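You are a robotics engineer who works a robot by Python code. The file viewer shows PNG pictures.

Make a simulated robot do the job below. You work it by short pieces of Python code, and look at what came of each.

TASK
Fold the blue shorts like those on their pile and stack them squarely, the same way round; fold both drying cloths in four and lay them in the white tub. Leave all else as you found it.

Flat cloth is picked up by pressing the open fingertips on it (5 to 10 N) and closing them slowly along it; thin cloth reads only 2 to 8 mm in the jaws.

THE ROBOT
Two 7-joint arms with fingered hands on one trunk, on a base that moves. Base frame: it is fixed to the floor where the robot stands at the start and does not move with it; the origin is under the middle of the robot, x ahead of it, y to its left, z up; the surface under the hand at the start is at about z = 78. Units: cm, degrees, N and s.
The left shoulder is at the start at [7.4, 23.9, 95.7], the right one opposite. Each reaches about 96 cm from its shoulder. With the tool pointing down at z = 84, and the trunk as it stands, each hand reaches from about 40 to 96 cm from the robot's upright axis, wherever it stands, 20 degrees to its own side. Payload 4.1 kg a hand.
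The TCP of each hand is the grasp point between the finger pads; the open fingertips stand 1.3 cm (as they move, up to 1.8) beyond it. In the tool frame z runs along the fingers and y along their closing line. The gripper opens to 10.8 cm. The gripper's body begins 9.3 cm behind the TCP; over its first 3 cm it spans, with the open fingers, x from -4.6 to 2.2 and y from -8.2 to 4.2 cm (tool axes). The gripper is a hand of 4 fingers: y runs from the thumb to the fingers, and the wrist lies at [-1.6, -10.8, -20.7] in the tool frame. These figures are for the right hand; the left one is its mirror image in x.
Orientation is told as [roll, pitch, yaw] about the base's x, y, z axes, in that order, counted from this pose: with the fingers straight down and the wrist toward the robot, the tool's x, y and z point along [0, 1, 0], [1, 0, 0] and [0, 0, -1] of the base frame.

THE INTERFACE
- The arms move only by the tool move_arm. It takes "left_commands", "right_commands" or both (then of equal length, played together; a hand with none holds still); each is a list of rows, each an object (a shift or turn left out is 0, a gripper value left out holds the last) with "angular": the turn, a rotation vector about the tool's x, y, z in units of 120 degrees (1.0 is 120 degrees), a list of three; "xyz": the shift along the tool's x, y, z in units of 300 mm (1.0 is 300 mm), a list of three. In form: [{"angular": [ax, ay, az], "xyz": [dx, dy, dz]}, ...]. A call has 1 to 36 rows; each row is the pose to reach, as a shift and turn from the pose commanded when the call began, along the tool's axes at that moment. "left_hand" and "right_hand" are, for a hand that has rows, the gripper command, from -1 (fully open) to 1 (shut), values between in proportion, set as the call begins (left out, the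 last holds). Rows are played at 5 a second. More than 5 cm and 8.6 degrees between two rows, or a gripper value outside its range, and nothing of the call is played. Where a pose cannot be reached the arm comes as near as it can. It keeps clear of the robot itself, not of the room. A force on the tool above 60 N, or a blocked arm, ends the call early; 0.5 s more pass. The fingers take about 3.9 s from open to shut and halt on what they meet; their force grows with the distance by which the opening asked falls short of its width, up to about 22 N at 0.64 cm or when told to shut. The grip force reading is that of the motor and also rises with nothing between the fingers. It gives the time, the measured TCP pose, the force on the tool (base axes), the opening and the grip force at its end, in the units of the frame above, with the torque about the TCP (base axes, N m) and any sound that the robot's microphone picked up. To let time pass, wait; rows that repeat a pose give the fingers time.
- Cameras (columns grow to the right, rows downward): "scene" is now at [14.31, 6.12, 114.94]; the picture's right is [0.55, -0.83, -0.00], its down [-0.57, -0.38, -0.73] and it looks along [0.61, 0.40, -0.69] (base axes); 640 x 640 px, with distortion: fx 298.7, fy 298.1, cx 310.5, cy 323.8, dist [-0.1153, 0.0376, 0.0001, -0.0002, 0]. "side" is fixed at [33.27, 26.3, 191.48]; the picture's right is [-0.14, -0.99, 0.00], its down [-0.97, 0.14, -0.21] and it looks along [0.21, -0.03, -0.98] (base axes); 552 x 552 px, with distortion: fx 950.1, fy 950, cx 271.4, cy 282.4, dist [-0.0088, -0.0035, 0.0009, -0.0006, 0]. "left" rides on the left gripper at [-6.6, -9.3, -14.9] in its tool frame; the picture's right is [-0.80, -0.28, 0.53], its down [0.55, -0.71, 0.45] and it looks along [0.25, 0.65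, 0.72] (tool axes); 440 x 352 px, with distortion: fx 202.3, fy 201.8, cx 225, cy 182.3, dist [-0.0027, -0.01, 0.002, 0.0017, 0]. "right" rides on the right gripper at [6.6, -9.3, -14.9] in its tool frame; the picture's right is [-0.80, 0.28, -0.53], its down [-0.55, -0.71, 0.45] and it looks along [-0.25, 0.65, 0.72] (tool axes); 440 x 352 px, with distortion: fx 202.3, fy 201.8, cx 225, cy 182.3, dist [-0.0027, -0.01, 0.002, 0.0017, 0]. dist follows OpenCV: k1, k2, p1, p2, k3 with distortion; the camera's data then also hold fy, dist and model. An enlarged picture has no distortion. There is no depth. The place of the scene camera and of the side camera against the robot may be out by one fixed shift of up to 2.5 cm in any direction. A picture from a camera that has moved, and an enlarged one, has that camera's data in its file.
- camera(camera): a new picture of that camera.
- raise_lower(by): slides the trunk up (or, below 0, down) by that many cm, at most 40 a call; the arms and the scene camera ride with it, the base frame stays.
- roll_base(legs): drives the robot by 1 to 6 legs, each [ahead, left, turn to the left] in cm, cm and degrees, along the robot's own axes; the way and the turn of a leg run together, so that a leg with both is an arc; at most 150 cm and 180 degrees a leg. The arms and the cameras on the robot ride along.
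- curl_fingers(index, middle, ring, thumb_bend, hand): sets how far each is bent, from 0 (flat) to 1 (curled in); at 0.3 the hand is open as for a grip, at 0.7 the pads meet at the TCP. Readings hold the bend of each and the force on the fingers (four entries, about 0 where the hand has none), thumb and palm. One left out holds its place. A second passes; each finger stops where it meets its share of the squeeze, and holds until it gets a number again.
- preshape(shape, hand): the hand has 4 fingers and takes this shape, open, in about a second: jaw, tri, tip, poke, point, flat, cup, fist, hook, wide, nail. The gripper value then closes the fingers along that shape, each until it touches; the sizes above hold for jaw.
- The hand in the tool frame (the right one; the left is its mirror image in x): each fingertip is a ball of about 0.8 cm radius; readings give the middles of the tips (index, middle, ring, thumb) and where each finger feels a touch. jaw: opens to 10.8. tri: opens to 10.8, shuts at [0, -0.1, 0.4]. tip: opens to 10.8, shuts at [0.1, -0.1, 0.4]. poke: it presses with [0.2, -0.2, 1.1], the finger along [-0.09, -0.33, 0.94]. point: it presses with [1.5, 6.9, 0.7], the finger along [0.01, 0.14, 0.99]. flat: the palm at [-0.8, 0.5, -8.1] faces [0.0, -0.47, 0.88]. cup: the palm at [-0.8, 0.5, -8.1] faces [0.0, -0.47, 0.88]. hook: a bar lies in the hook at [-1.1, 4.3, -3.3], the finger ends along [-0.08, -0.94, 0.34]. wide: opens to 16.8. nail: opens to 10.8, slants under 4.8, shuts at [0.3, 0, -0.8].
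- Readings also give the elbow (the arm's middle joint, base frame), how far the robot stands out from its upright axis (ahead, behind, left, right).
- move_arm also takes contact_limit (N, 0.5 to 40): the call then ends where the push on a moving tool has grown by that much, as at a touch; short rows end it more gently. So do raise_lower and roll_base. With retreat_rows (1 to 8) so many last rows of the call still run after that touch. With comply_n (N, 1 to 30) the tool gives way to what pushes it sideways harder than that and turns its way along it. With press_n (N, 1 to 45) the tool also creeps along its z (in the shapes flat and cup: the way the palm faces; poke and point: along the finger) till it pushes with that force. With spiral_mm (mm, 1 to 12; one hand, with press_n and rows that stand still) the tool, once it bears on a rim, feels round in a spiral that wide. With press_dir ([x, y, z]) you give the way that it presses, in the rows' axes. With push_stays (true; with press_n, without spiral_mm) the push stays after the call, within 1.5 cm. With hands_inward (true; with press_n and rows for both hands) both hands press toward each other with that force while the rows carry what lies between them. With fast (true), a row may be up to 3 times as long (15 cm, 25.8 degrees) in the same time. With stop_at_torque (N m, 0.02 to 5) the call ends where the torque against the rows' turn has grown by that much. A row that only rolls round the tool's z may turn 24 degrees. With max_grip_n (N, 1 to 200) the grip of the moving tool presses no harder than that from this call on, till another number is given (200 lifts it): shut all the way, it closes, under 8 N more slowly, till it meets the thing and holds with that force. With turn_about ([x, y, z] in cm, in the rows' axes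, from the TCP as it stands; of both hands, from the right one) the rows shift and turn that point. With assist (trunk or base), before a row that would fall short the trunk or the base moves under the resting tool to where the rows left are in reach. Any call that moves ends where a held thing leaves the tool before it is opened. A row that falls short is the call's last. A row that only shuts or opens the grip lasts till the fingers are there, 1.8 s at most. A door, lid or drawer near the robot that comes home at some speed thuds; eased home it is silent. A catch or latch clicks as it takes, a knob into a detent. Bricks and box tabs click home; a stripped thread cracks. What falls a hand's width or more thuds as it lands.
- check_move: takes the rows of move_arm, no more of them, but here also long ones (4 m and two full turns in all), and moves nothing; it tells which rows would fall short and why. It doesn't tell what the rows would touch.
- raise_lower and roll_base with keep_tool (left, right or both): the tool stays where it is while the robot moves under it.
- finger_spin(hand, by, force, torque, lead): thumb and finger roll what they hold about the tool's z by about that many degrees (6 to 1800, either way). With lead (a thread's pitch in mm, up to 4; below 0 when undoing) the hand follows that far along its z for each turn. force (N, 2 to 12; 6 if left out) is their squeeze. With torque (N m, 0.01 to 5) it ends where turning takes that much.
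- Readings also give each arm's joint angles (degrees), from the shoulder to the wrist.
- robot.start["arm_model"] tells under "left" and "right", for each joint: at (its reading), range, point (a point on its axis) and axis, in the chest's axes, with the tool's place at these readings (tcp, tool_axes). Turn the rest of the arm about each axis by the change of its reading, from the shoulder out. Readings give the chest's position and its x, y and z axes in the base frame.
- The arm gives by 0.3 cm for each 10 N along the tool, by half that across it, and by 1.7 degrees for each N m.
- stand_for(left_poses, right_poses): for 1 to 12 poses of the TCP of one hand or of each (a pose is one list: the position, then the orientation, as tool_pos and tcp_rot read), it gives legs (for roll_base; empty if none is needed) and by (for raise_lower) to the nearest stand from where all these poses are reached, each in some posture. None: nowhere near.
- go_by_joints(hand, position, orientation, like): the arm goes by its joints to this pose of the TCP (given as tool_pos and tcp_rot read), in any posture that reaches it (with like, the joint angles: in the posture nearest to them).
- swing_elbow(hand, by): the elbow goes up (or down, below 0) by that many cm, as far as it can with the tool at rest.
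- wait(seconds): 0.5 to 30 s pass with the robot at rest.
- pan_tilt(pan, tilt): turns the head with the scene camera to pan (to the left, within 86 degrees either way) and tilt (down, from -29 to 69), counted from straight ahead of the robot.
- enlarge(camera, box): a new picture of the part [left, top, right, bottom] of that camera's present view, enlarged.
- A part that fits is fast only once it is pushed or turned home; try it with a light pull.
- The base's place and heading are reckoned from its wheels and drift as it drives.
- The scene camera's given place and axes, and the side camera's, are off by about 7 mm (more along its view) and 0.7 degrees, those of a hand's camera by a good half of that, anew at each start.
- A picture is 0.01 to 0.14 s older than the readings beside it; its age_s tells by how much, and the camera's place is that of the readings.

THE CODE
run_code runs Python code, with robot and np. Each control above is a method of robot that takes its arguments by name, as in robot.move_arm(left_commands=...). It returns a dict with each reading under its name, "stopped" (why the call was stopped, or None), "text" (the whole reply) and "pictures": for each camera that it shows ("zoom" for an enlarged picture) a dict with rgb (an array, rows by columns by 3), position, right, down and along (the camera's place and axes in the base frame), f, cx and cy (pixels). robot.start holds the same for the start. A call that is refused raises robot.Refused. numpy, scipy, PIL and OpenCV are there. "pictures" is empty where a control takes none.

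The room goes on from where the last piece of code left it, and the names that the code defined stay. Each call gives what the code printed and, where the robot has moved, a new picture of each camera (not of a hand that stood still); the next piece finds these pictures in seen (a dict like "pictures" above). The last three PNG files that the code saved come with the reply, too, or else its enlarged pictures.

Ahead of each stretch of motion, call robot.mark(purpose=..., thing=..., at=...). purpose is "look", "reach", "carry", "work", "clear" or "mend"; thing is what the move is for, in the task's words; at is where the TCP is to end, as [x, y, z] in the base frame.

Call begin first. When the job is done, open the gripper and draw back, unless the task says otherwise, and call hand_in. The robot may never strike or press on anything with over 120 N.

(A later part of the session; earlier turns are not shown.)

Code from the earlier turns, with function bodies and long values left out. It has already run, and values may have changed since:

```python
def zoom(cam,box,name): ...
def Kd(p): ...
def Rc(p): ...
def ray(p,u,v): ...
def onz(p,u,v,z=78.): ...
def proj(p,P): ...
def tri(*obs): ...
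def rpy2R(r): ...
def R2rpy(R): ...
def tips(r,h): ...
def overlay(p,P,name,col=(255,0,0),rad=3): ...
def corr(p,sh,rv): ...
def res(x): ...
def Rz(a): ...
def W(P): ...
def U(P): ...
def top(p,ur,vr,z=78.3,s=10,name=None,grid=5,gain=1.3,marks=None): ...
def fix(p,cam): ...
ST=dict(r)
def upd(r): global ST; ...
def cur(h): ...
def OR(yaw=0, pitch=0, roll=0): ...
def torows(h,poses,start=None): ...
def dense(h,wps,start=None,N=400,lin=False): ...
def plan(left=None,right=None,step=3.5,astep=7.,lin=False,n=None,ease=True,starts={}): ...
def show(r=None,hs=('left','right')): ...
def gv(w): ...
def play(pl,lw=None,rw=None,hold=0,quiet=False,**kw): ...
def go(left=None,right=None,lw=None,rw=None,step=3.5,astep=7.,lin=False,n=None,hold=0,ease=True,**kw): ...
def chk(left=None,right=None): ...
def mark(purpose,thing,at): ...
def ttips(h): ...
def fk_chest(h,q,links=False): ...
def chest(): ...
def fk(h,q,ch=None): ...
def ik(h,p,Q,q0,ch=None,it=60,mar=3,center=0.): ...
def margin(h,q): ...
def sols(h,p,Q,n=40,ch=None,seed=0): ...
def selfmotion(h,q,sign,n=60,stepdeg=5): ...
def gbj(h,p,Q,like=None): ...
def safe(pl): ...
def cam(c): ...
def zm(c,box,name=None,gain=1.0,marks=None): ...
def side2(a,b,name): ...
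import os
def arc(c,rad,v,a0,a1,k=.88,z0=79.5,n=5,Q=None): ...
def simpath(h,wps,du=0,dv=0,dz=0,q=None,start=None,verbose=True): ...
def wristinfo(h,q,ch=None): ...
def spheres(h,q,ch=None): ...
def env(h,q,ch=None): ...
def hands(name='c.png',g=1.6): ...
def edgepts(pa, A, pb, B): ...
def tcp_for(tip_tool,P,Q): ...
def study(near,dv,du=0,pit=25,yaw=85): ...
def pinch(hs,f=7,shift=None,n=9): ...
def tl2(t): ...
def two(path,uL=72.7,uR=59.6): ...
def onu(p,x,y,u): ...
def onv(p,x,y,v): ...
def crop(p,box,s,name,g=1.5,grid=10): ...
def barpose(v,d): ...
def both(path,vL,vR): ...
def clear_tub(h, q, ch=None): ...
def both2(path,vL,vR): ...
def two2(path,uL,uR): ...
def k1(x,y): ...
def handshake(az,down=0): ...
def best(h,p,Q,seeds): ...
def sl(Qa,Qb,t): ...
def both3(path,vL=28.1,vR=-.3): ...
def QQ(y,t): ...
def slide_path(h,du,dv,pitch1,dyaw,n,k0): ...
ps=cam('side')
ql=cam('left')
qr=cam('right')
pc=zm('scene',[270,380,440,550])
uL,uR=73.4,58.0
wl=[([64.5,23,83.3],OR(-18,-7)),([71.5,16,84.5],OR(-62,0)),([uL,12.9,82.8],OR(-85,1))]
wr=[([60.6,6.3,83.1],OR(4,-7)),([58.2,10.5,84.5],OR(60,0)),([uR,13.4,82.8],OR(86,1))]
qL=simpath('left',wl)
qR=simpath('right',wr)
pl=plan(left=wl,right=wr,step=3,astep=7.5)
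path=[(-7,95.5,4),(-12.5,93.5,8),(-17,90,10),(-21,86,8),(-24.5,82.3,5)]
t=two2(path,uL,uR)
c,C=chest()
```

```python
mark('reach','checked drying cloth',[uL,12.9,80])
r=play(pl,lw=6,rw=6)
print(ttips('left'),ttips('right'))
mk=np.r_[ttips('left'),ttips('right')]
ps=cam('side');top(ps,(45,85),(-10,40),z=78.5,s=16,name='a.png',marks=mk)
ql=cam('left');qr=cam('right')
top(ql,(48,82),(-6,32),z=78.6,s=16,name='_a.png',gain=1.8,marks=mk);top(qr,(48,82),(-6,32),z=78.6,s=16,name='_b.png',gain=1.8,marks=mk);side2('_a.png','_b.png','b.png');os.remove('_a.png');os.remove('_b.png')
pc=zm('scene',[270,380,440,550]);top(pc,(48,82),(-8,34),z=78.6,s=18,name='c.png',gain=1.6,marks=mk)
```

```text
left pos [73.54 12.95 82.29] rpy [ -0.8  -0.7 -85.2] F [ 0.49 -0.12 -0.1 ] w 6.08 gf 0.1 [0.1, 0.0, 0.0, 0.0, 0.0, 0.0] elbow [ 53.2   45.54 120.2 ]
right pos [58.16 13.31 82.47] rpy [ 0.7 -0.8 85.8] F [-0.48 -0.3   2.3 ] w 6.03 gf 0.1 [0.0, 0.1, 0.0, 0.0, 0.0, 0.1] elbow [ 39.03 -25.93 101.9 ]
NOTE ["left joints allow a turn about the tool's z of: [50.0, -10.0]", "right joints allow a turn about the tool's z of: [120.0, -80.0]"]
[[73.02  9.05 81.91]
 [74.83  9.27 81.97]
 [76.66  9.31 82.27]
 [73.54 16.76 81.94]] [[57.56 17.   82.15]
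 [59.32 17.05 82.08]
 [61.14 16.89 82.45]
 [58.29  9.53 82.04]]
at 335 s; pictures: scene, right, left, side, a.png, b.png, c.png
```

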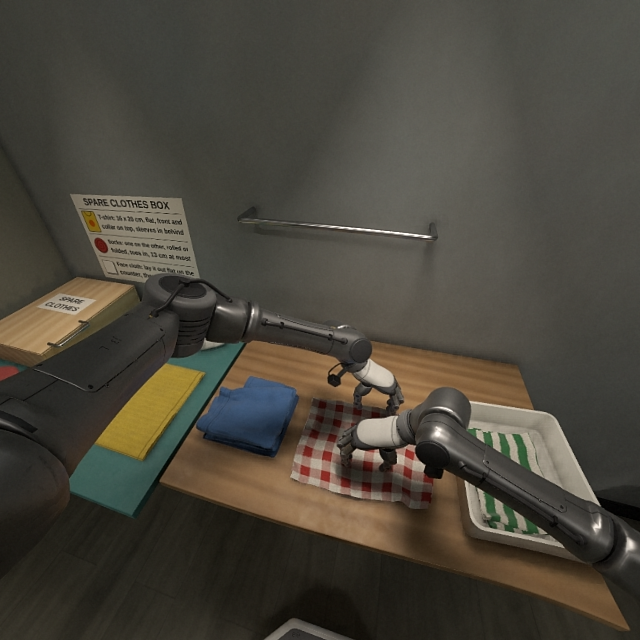

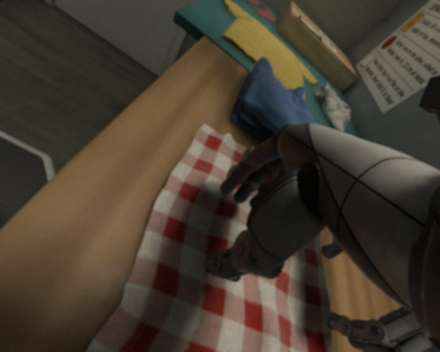

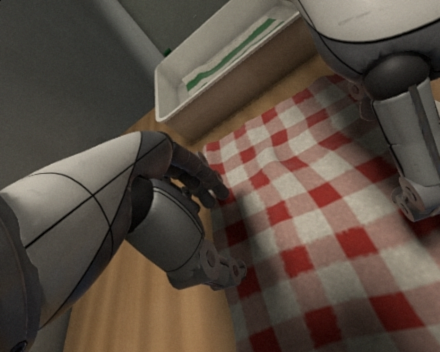

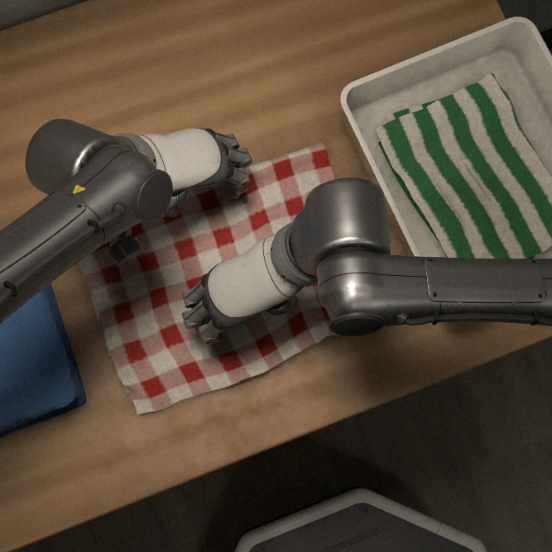

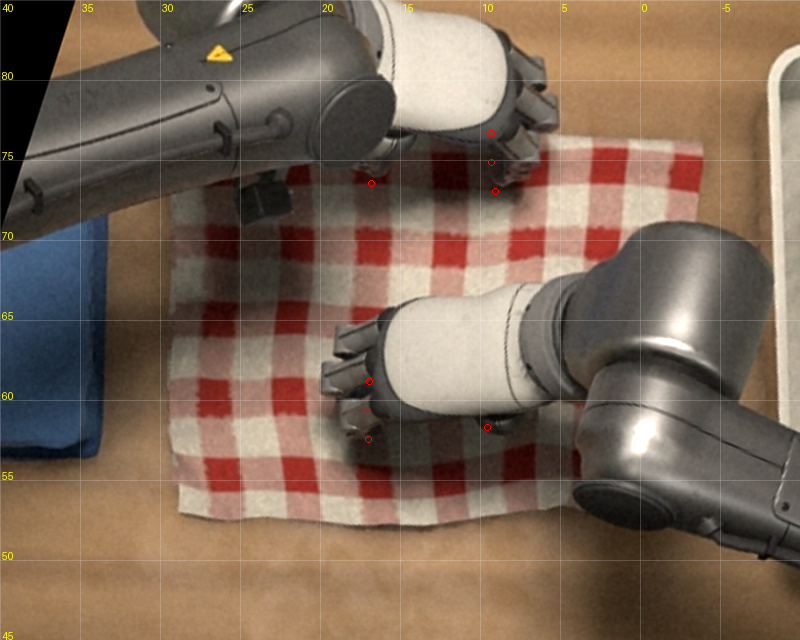

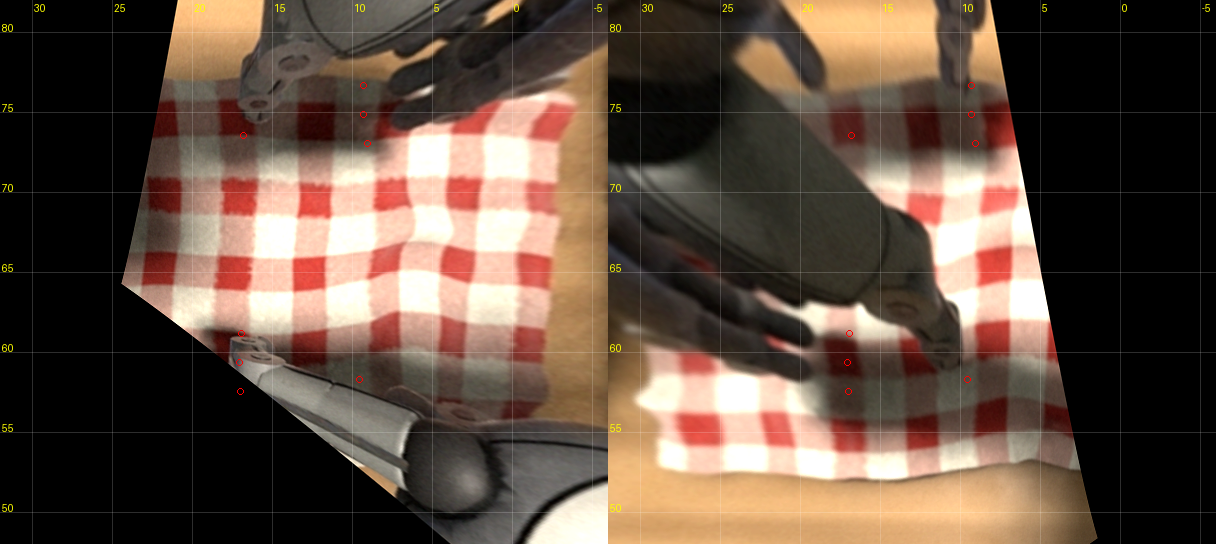

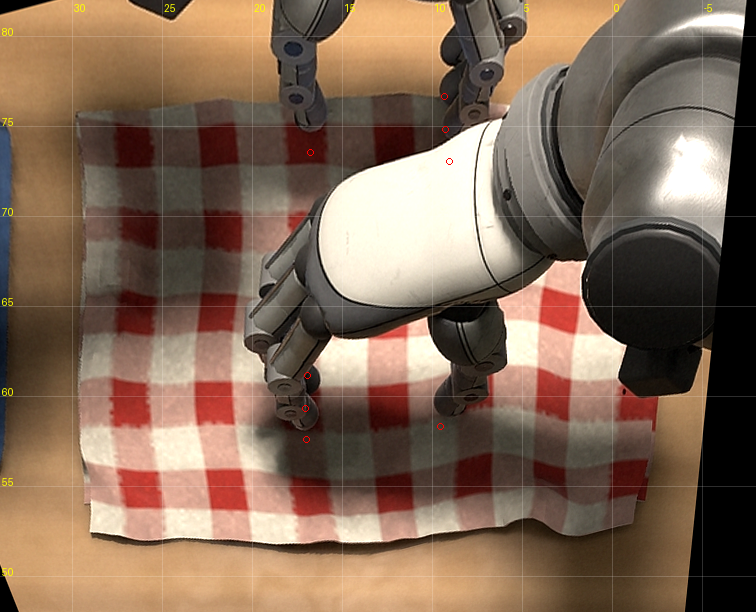

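```python
uL,uR=72.9,57.2
r=go(left=[([uL,12.95,80.0],OR(-85,1))],right=[([uR,13.55,80.0],OR(86,1))],n=3,step=1.5,quiet=True)
mark('work','checked drying cloth',[uL,12.95,95.5])
r=play({h:[cur(h)]*7 for h in('left','right')},press_n=10)
r=play({h:[cur(h)]*14 for h in('left','right')},lw=0,rw=0,press_n=10)
print(ttips('left'),ttips('right'))
r=go(left=[([uL,12.95,86.5],OR(-85,1))],right=[([uR,13.5,86.5],OR(86,1))],step=1.8)
hands('b.png')
zm('scene',[270,350,440,520],'a.png',1.4)
```

```text
NOTE ["left joints allow a turn about the tool's z of: [50.0, 0.0]", "right joints allow a turn about the tool's z of: [110.0, -80.0]"]
left pos [72.87 12.84 79.34] rpy [  0.3  -0.8 -84.8] F [-0.02  1.65  9.9 ] w 6.02 gf 0.0 [0.0, 0.1, 0.0, 0.1, 0.0, 0.1] elbow [ 52.94  44.88 118.5 ]
right pos [57.15 13.58 79.34] rpy [-0.1 -0.7 85.9] F [ 1.93  0.77 10.3 ] w 5.99 gf 0.1 [0.1, 0.0, 0.0, 0.0, 0.1, 0.0] elbow [ 37.71 -25.41 100.4 ]
NOTE ["left joints allow a turn about the tool's z of: [40.0, 0.0]", "right joints allow a turn about the tool's z of: [110.0, -80.0]"]
left pos [72.92 12.81 79.4 ] rpy [  0.3  -1.  -84.8] F [-0.02  2.06  8.5 ] w 0.0 gf 22.1 [0.0, 0.1, 0.1, 0.1, 0.1, 0.0] elbow [ 52.87  45.   118.4 ]
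right pos [57.22 13.57 79.42] rpy [-0.1 -0.9 85.9] F [ 0.74  0.95 11.7 ] w 0.0 gf 22.1 [0.0, 0.0, 0.0, 0.1, 0.1, 0.0] elbow [ 37.69 -25.5  100.5 ]
NOTE ["left joints allow a turn about the tool's z of: [40.0, 0.0]", "right joints allow a turn about the tool's z of: [110.0, -80.0]"]
[[71.83 12.51 79.15]
 [73.53 12.63 78.88]
 [75.67 12.94 79.39]
 [72.74 14.15 79.05]] [[56.36 13.63 79.17]
 [58.57 13.69 79.07]
 [59.95 13.45 79.25]
 [57.05 11.88 79.09]]
left pos [72.9  13.   86.04] rpy [ -0.4  -1.1 -84.8] F [-0.12 -0.49  0.3 ] w 0.0 gf 21.9 [0.0, 0.0, 0.0, 0.0, 0.0, 0.0] elbow [ 53.55  47.   123.6 ]
right pos [57.13 13.47 86.07] rpy [ 0.1 -1.  85.9] F [-1.06 -0.57 -0.9 ] w 0.0 gf 21.9 [0.0, 0.1, 0.0, 0.0, 0.0, 0.0] elbow [ 39.47 -26.65 102.7 ]
NOTE ["left joints allow a turn about the tool's z of: [60.0, 0.0]", "right joints allow a turn about the tool's z of: [120.0, -80.0]"]
at 346 s; pictures: scene, right, left, side, b.png, a.png
```

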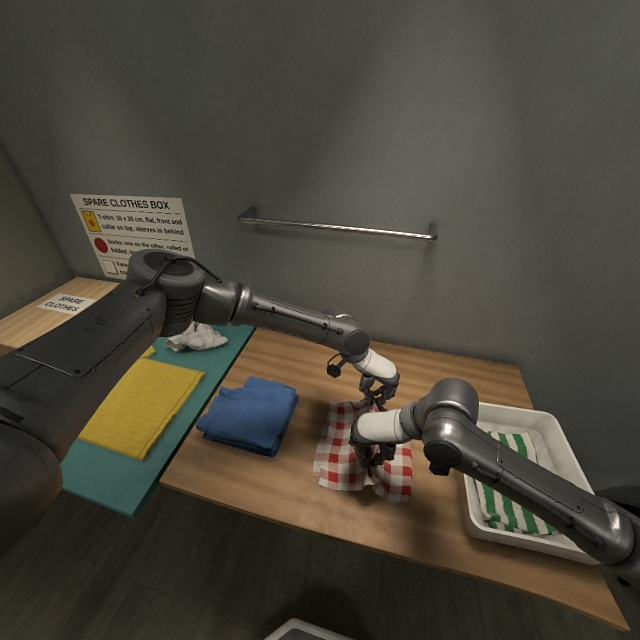

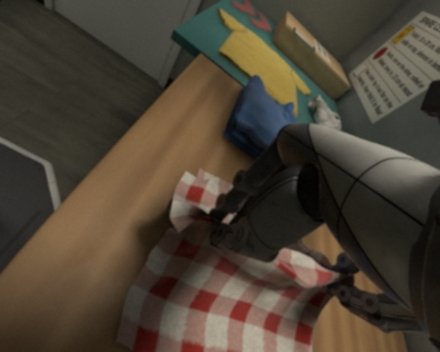

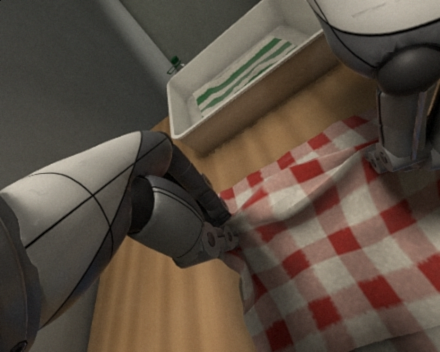

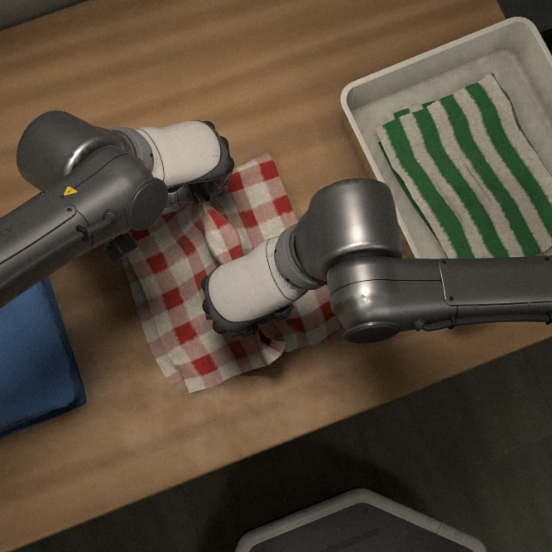

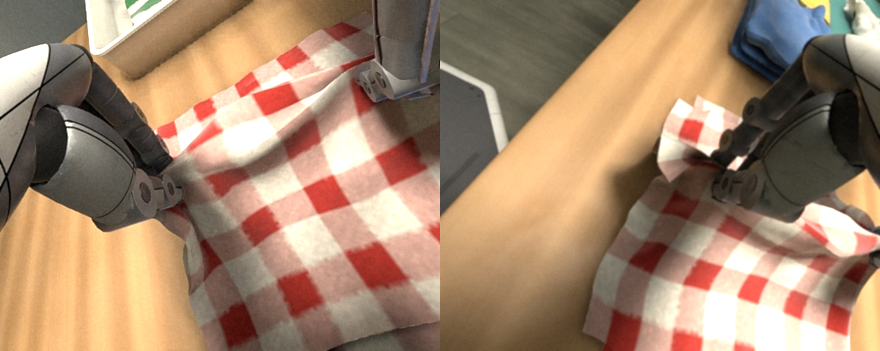

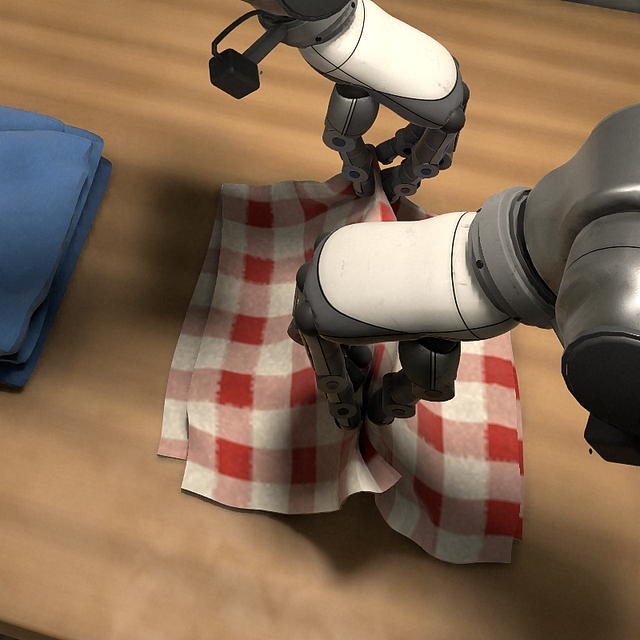

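```python
zm('right',[130,150,290,310],'a.png',2.2)
zm('scene',[335,455,405,515],'b.png',1.7)
q=zm('side',[110,140,380,410]);top(q,(48,82),(-6,32),z=78.6,s=20,name='c.png',gain=1.6)
print(ST['right_finger forces'],ST['left_finger forces'])
```

```text
[0.0, 0.1, 0.0, 0.0, 0.0, 0.0] [0.0, 0.0, 0.0, 0.0, 0.0, 0.0]
at 346 s; pictures: a.png, b.png, c.png
```

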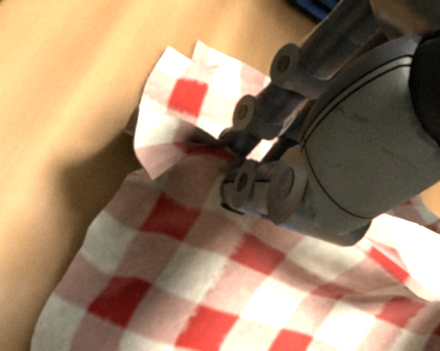

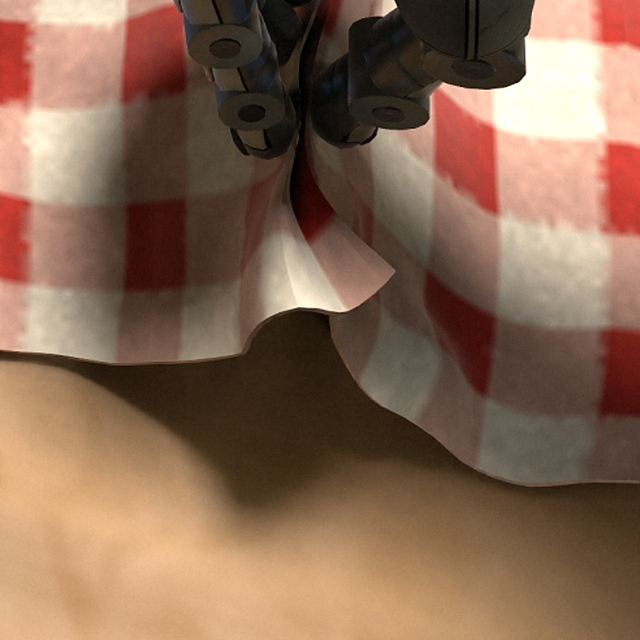

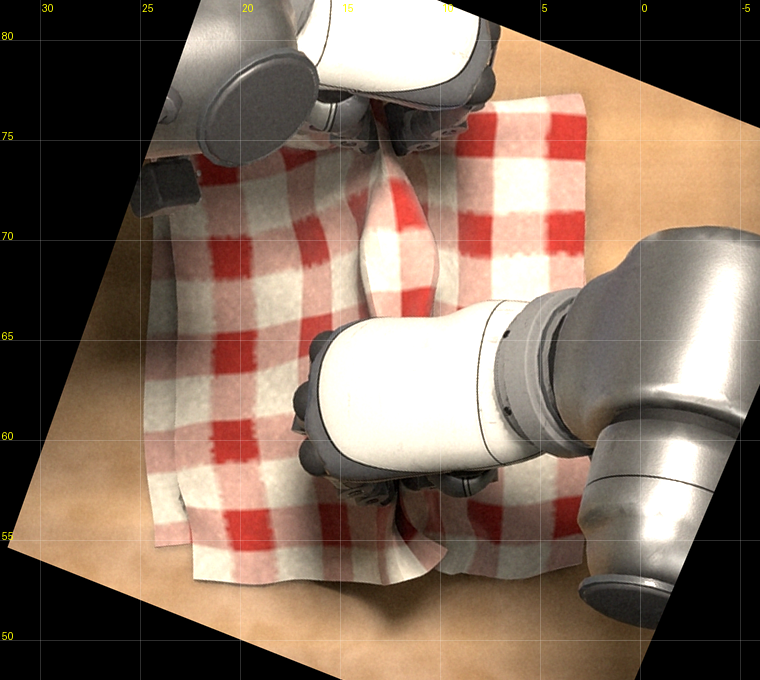

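```python
r=go(left=[([uL+0.2,12.95,96],OR(-85,1))],right=[([uR-0.2,13.4,96],OR(86,1))],step=2.2)
zm('scene',[270,310,460,500],'a.png',1.4)
hands('b.png')
mark('carry','checked drying cloth',[uL,-25.3,82.3])
if ST['left_finger_force']>10 and ST['right_finger_force']>10:
    r=upd(robot.roll_base(legs=[[3.5,-15.5,0]]));show(r);print(r['stopped'],ST['robot x, y, heading'])
    ps=cam('side');top(ps,(45,90),(-38,15),z=80,s=14,name='c.png',marks=[cur('left')[0],cur('right')[0]])
```

```text
left pos [72.99 12.98 96.02] rpy [  0.   -1.  -85.1] F [-3.   -0.51 -0.2 ] w 0.0 gf 22.0 [0.0, 0.0, 0.0, 0.0, 0.1, 0.1] elbow [ 53.34  49.11 130.2 ]
right pos [57.02 13.39 95.95] rpy [ 0.1 -1.1 86.4] F [ 1.65  0.43 -0.7 ] w 0.0 gf 21.8 [0.0, 0.0, 0.0, 0.1, 0.0, 0.0] elbow [ 42.78 -27.44 107.  ]
NOTE ["left joints allow a turn about the tool's z of: [140.0, -10.0]", "right joints allow a turn about the tool's z of: [90.0, -90.0]"]
left pos [76.51 -2.54 95.98] rpy [  0.   -1.  -85.3] F [-2.31  1.07 -1.1 ] w 0.0 gf 22.0 [0.0, 0.0, 0.1, 0.0, 0.0, 0.1] elbow [ 57.02  33.62 130.2 ]
right pos [60.52 -2.05 95.97] rpy [ 0.1 -1.2 86.2] F [0.87 0.61 0.  ] w 0.0 gf 21.8 [0.0, 0.0, 0.0, 0.1, 0.0, 0.1] elbow [ 46.19 -42.77 107.  ]
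None [11.04, 1.16, 13.0]
at 350 s; pictures: scene, right, left, side, a.png, b.png, c.png
```

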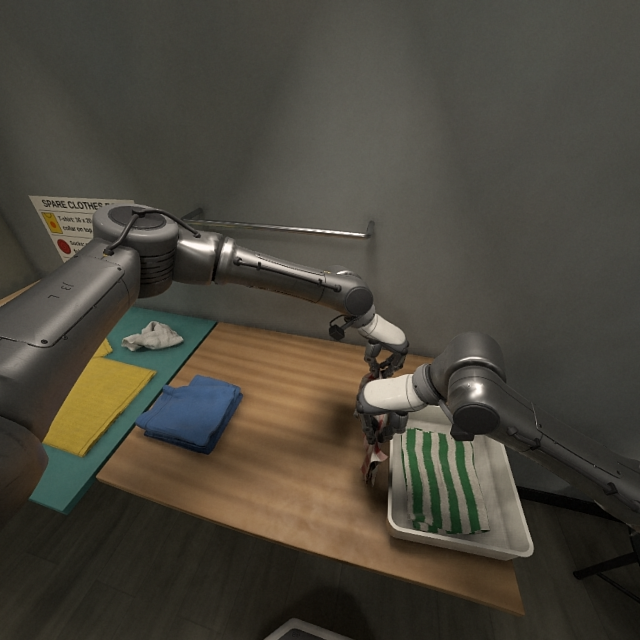

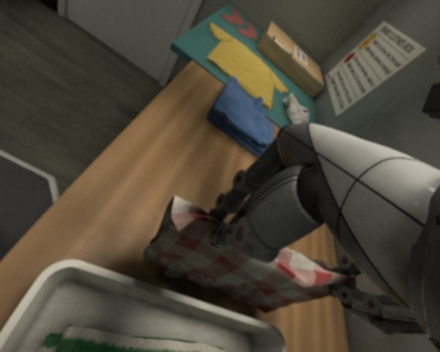

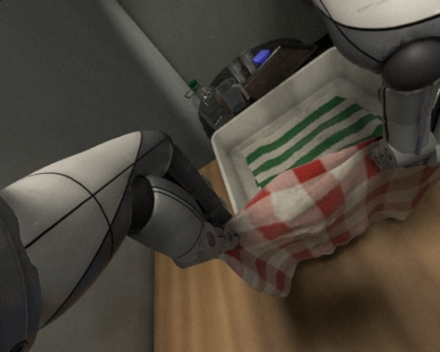

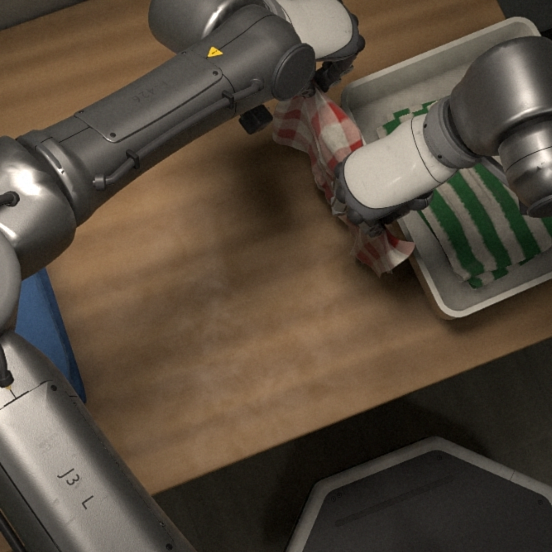

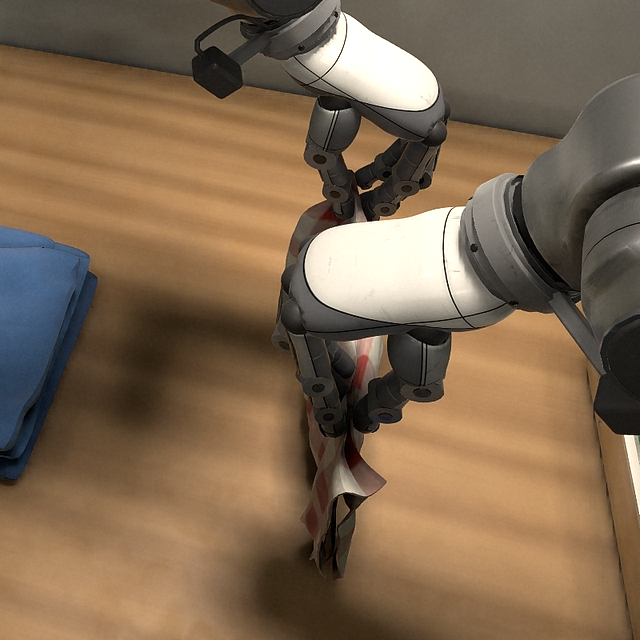

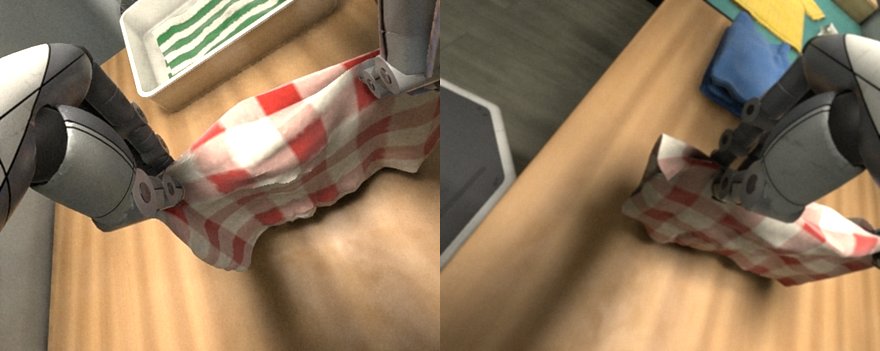

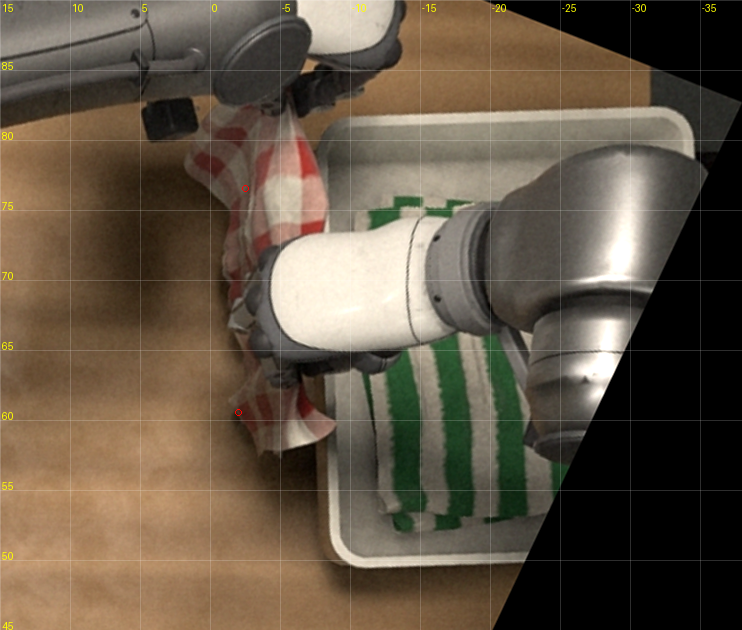

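```python
rim=[[49.2,-7.3,84.4],[80.3,-7.3,84.4],[80.3,-33.3,84.4],[49.2,-33.3,84.4]]
ql=cam('left');qr=cam('right');pc=zm('scene',[360,380,560,580])
top(qr,(45,85),(-37,0),z=84.4,s=12,name='_a.png',gain=1.8,marks=rim);top(pc,(45,85),(-37,0),z=84.4,s=12,name='_b.png',gain=1.5,marks=rim);side2('_a.png','_b.png','_c.png')
top(ql,(45,85),(-37,0),z=84.4,s=12,name='_a.png',gain=1.8,marks=rim);side2('_c.png','_a.png','a.png')
for f in('_a.png','_b.png','_c.png'):os.remove(f)
path=[(-5.5,96,2),(-12.5,94,8),(-17.3,90.3,10),(-21.5,86.3,8),(-24.8,82.6,5)]
t=two2(path,73.1,57.1)
pl=plan(left=t['left'],right=t['right'],step=1.8);print(len(pl['left']),safe(pl))
q1=simpath('left',t['left']);q2=simpath('right',t['right']);print(clear_tub('right',q2),clear_tub('left',q1))
```

```text
18 True
    [73. -5. 96.] [ 65.  34. -64.  97.  81. -59. -14.] e 0.00 elbow [ 55.  34. 117.]
    [ 73. -12.  94.] [ 69.  22. -68.  87.  77. -62. -10.] e 0.00 elbow [ 57.  26. 117.]
    [ 73. -17.  90.] [ 70.  12. -70.  76.  74. -61. -11.] e 0.00 elbow [ 56.  19. 116.]
    [ 73. -21.  86.] [ 68.   4. -70.  65.  72. -57. -16.] e 0.00 elbow [ 55.  15. 113.]
    [ 73. -25.  83.] [ 66.  -3. -68.  53.  72. -53. -24.] e 0.00 elbow [ 53.  10. 111.]
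left du 0 dv 0 dz 0 worst 0.00 margin 20
    [57. -5. 96.] [ 50.  50. -63. 132.  67. -57.   1.] e 0.00 elbow [ 46. -49. 114.]
    [ 57. -12.  94.] [ 41.  61. -58. 133.  77. -47. -16.] e 0.00 elbow [ 40. -55. 115.]
    [ 57. -17.  90.] [ 31.  64. -51. 128.  85. -46. -31.] e 0.00 elbow [ 35. -57. 114.]
    [ 57. -21.  86.] [ 25.  64. -47. 124.  87. -49. -41.] e 0.00 elbow [ 33. -58. 112.]
    [ 57. -25.  83.] [ 22.  63. -46. 119.  87. -50. -46.] e 0.00 elbow [ 31. -58. 111.]
right du 0 dv 0 dz 0 worst 0.00 margin 11
88.2 88.5
at 352 s; pictures: scene, side, a.png
```

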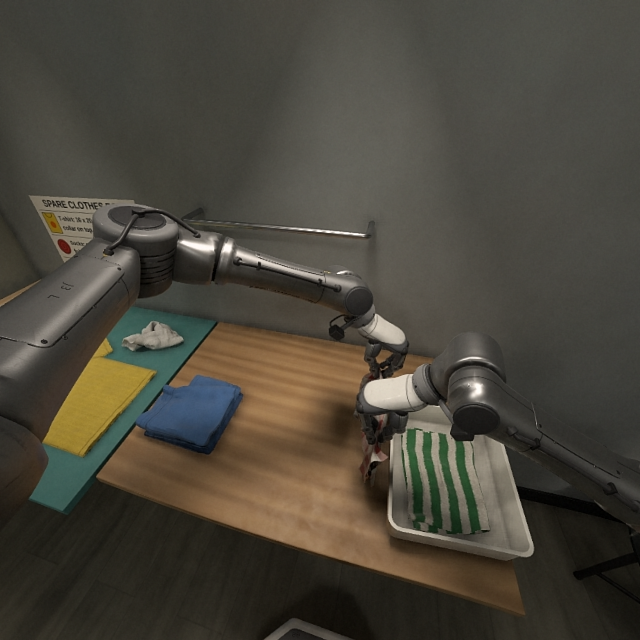

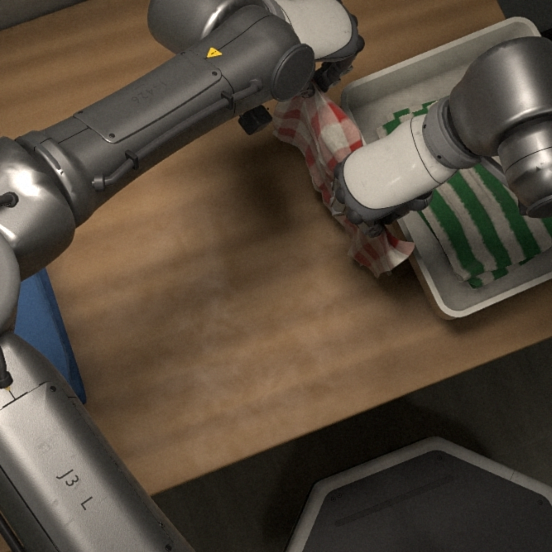

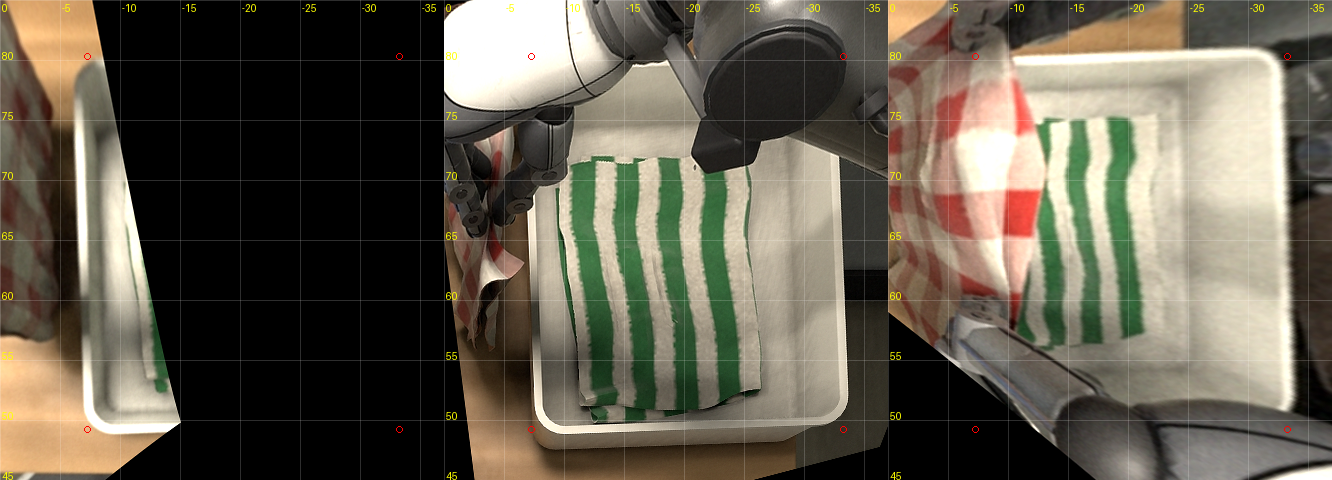

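```python
r=play(pl)
hands('b.png')
zm('scene',[370,390,550,570],'a.png',1.4)
ps=cam('side');top(ps,(45,90),(-38,5),z=80,s=14,name='c.png',marks=[cur('left')[0],cur('right')[0]])
```

```text
left pos [ 73.09 -24.82  82.51] rpy [ -0.1   5.  -84.9] F [-0.7  -0.76 -0.3 ] w 0.0 gf 22.1 [0.1, 0.0, 0.0, 0.1, 0.1, 0.1] elbow [ 55.26   9.56 119.2 ]
right pos [ 57.1  -24.83  82.62] rpy [ 0.4 -4.9 86.2] F [ 1.31 -0.52  2.  ] w 0.0 gf 22.0 [0.1, 0.0, 0.0, 0.0, 0.0, 0.0] elbow [ 29.88 -56.74 108.8 ]
NOTE ["left joints allow a turn about the tool's z of: [10.0, 0.0]", "right joints allow a turn about the tool's z of: [170.0, -80.0]"]
at 357 s; pictures: scene, right, left, side, b.png, a.png, c.png
```

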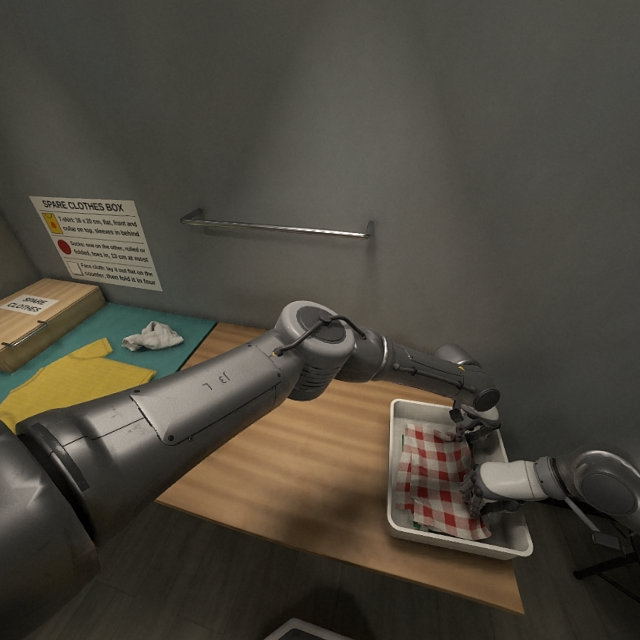

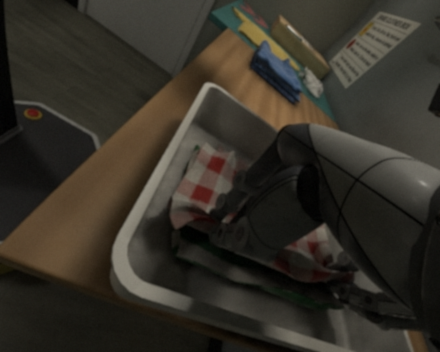

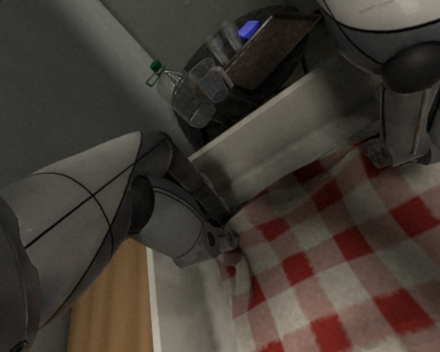

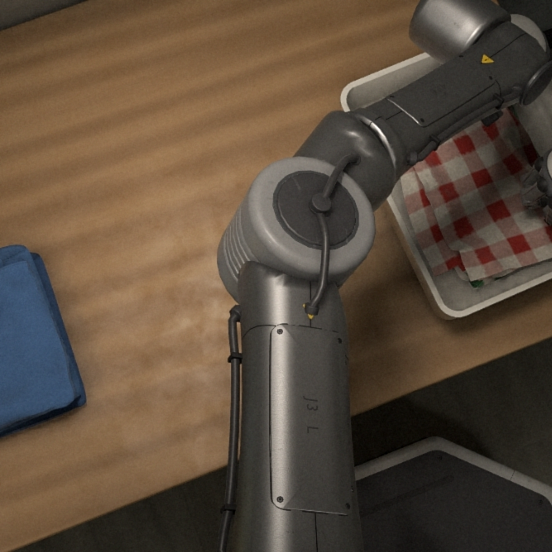

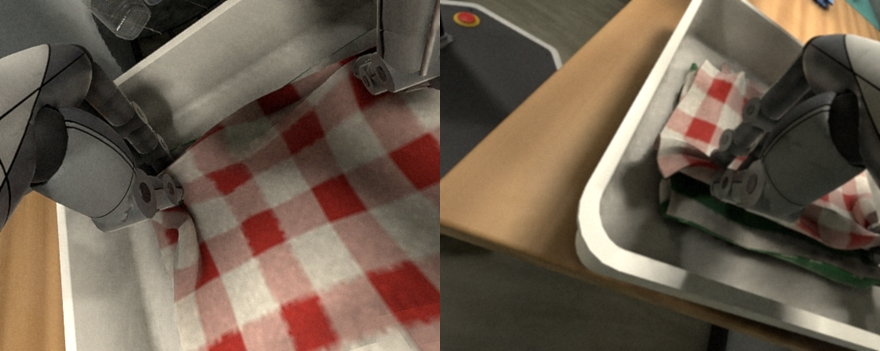

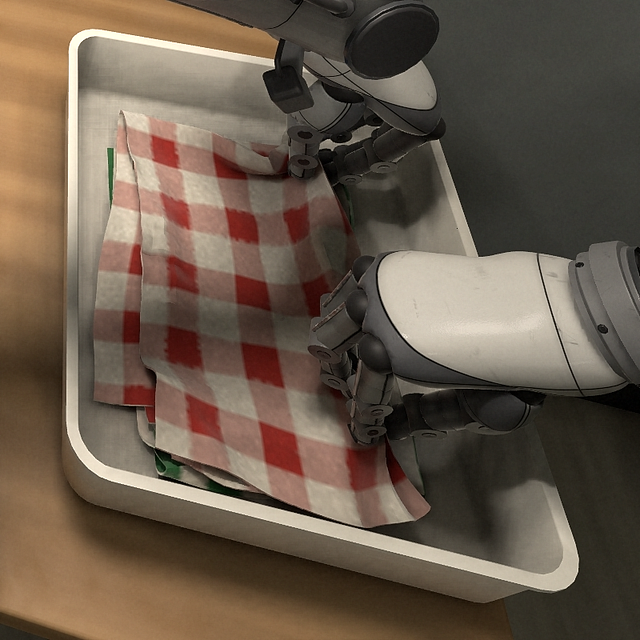

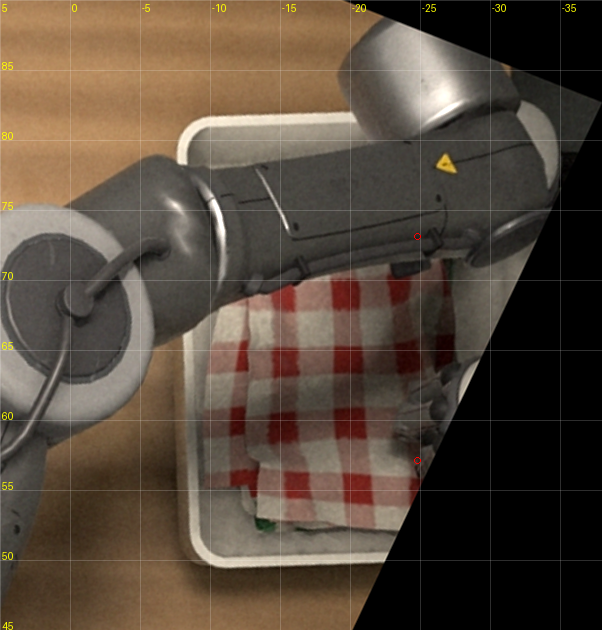

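```python
r=go(left=[([73.1,-25.5,81.4],OR(-85,-5))],right=[([57.1,-25.7,81.4],OR(86,5))],n=3,step=1)
mark('clear','checked drying cloth',[73.1,-24.5,89])
r=play({h:[cur(h)]*4 for h in('left','right')},lw=2.4,rw=2.4)
r=go(left=[([73.1,-25.7,84],OR(-85,-4)),([73.1,-24.5,89],OR(-85,-2))],right=[([57.1,-25.9,84],OR(86,4)),([57.1,-25.7,89],OR(86,2))],step=1.5)
hands('b.png')
zm('scene',[370,390,550,570],'a.png',1.4)
```

```text
left pos [ 73.11 -25.56  81.44] rpy [ -0.2   5.1 -84.9] F [-2.49 -0.53 -0.3 ] w 0.0 gf 21.8 [0.1, 0.1, 0.0, 0.1, 0.0, 0.1] elbow [ 54.2    8.58 117.1 ]
right pos [ 57.07 -25.68  81.42] rpy [-0.1 -5.2 85.8] F [3.08 2.96 4.  ] w 0.0 gf 21.9 [0.0, 0.0, 0.1, 0.0, 0.0, 0.1] elbow [ 29.35 -56.82 108.6 ]
NOTE ["left joints allow a turn about the tool's z of: [0.0, 0.0]", "right joints allow a turn about the tool's z of: [170.0, -80.0]"]
left pos [ 73.06 -25.5   81.5 ] rpy [ -0.1   5.  -84.9] F [-0.    0.41  0.2 ] w 2.53 gf 0.0 [0.1, 0.0, 0.0, 0.0, 0.0, 0.0] elbow [ 54.35   8.76 117.2 ]
right pos [ 57.05 -25.72  81.41] rpy [-0.1 -5.1 85.7] F [1.   2.02 3.6 ] w 2.37 gf 0.0 [0.1, 0.1, 0.0, 0.0, 0.0, 0.0] elbow [ 29.25 -56.8  108.6 ]
NOTE ["left joints allow a turn about the tool's z of: [0.0, 0.0]", "right joints allow a turn about the tool's z of: [170.0, -80.0]"]
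left pos [ 73.1  -24.42  89.04] rpy [  0.    2.1 -85.2] F [ 1.55  0.04 -0.3 ] w 2.53 gf 0.2 [0.0, 0.0, 0.1, 0.1, 0.0, 0.0] elbow [ 57.31  13.8  122.6 ]
right pos [ 57.13 -25.71  89.01] rpy [-0.2 -1.9 86.1] F [0.41 0.42 0.4 ] w 2.37 gf 0.0 [0.0, 0.1, 0.0, 0.0, 0.1, 0.0] elbow [ 30.6  -58.46 112.6 ]
NOTE ["left joints allow a turn about the tool's z of: [30.0, 0.0]", "right joints allow a turn about the tool's z of: [150.0, -90.0]"]
at 362 s; pictures: scene, right, left, side, b.png, a.png
```

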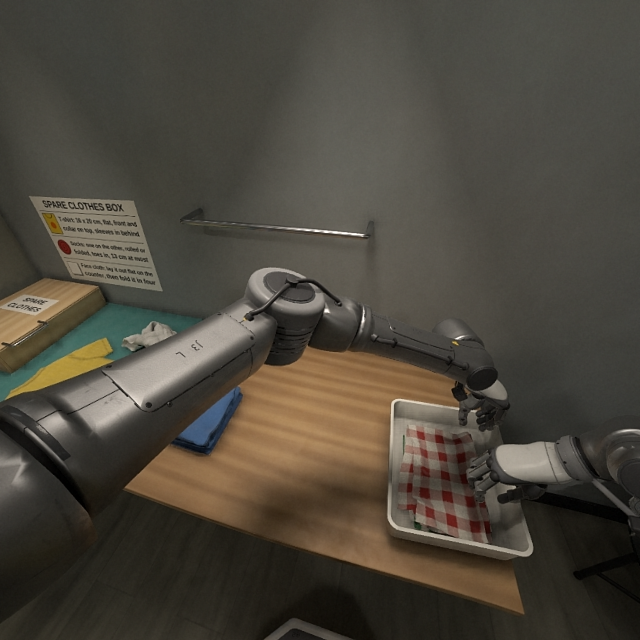

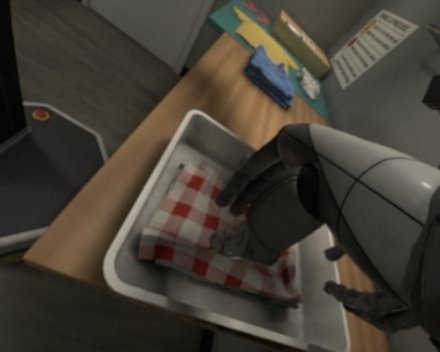

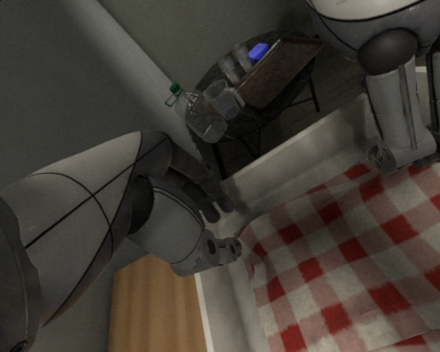

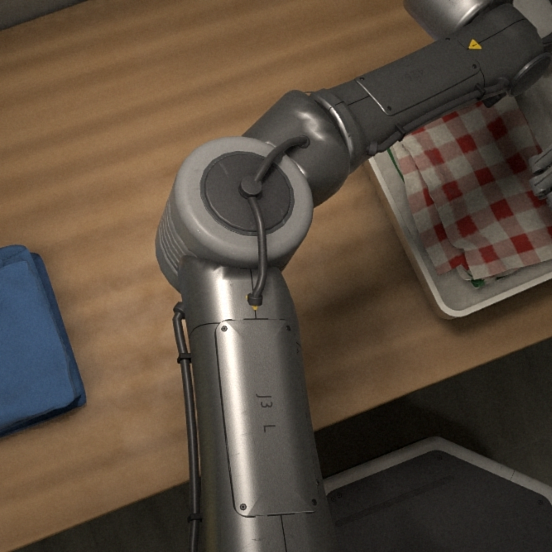

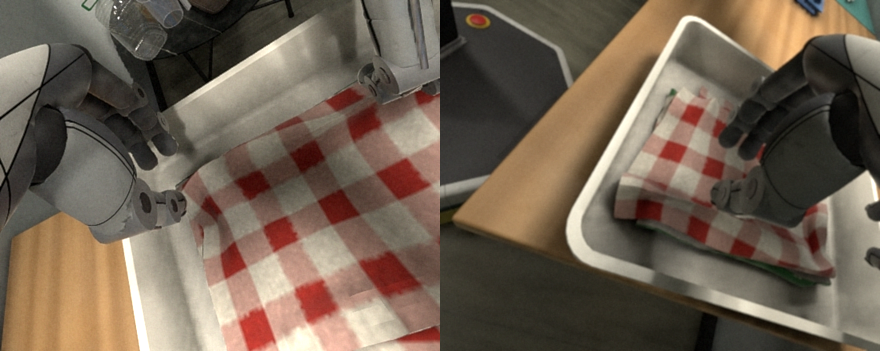

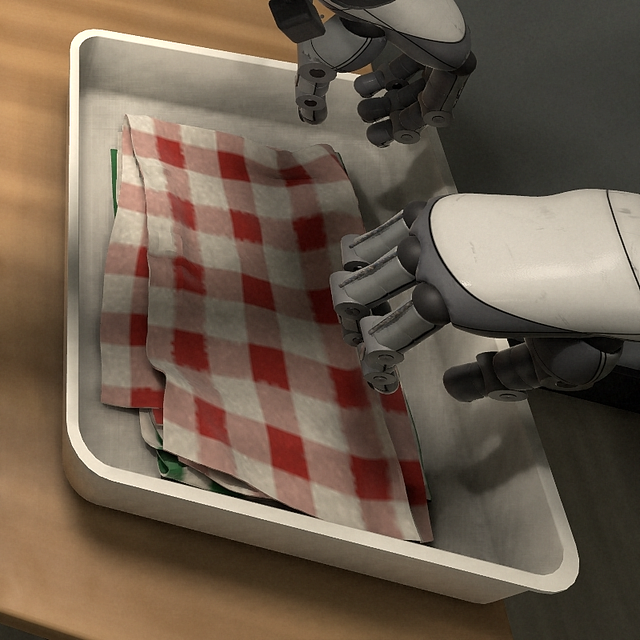

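```python
pc=zm('scene',[385,395,525,555]);top(pc,(47,82),(-35,-5),z=80.2,s=22,name='a.png',gain=1.7)
qr=zm('right',[110,120,330,330],'b.png',3.0)
ql=cam('left');top(ql,(47,82),(-35,-5),z=80.2,s=18,name='_a.png',gain=2.5);top(qr,(47,82),(-35,-5),z=80.2,s=18,name='_b.png',gain=3);side2('_a.png','_b.png','c.png');os.remove('_a.png');os.remove('_b.png')
```

```text
at 362 s; pictures: a.png, b.png, c.png
```

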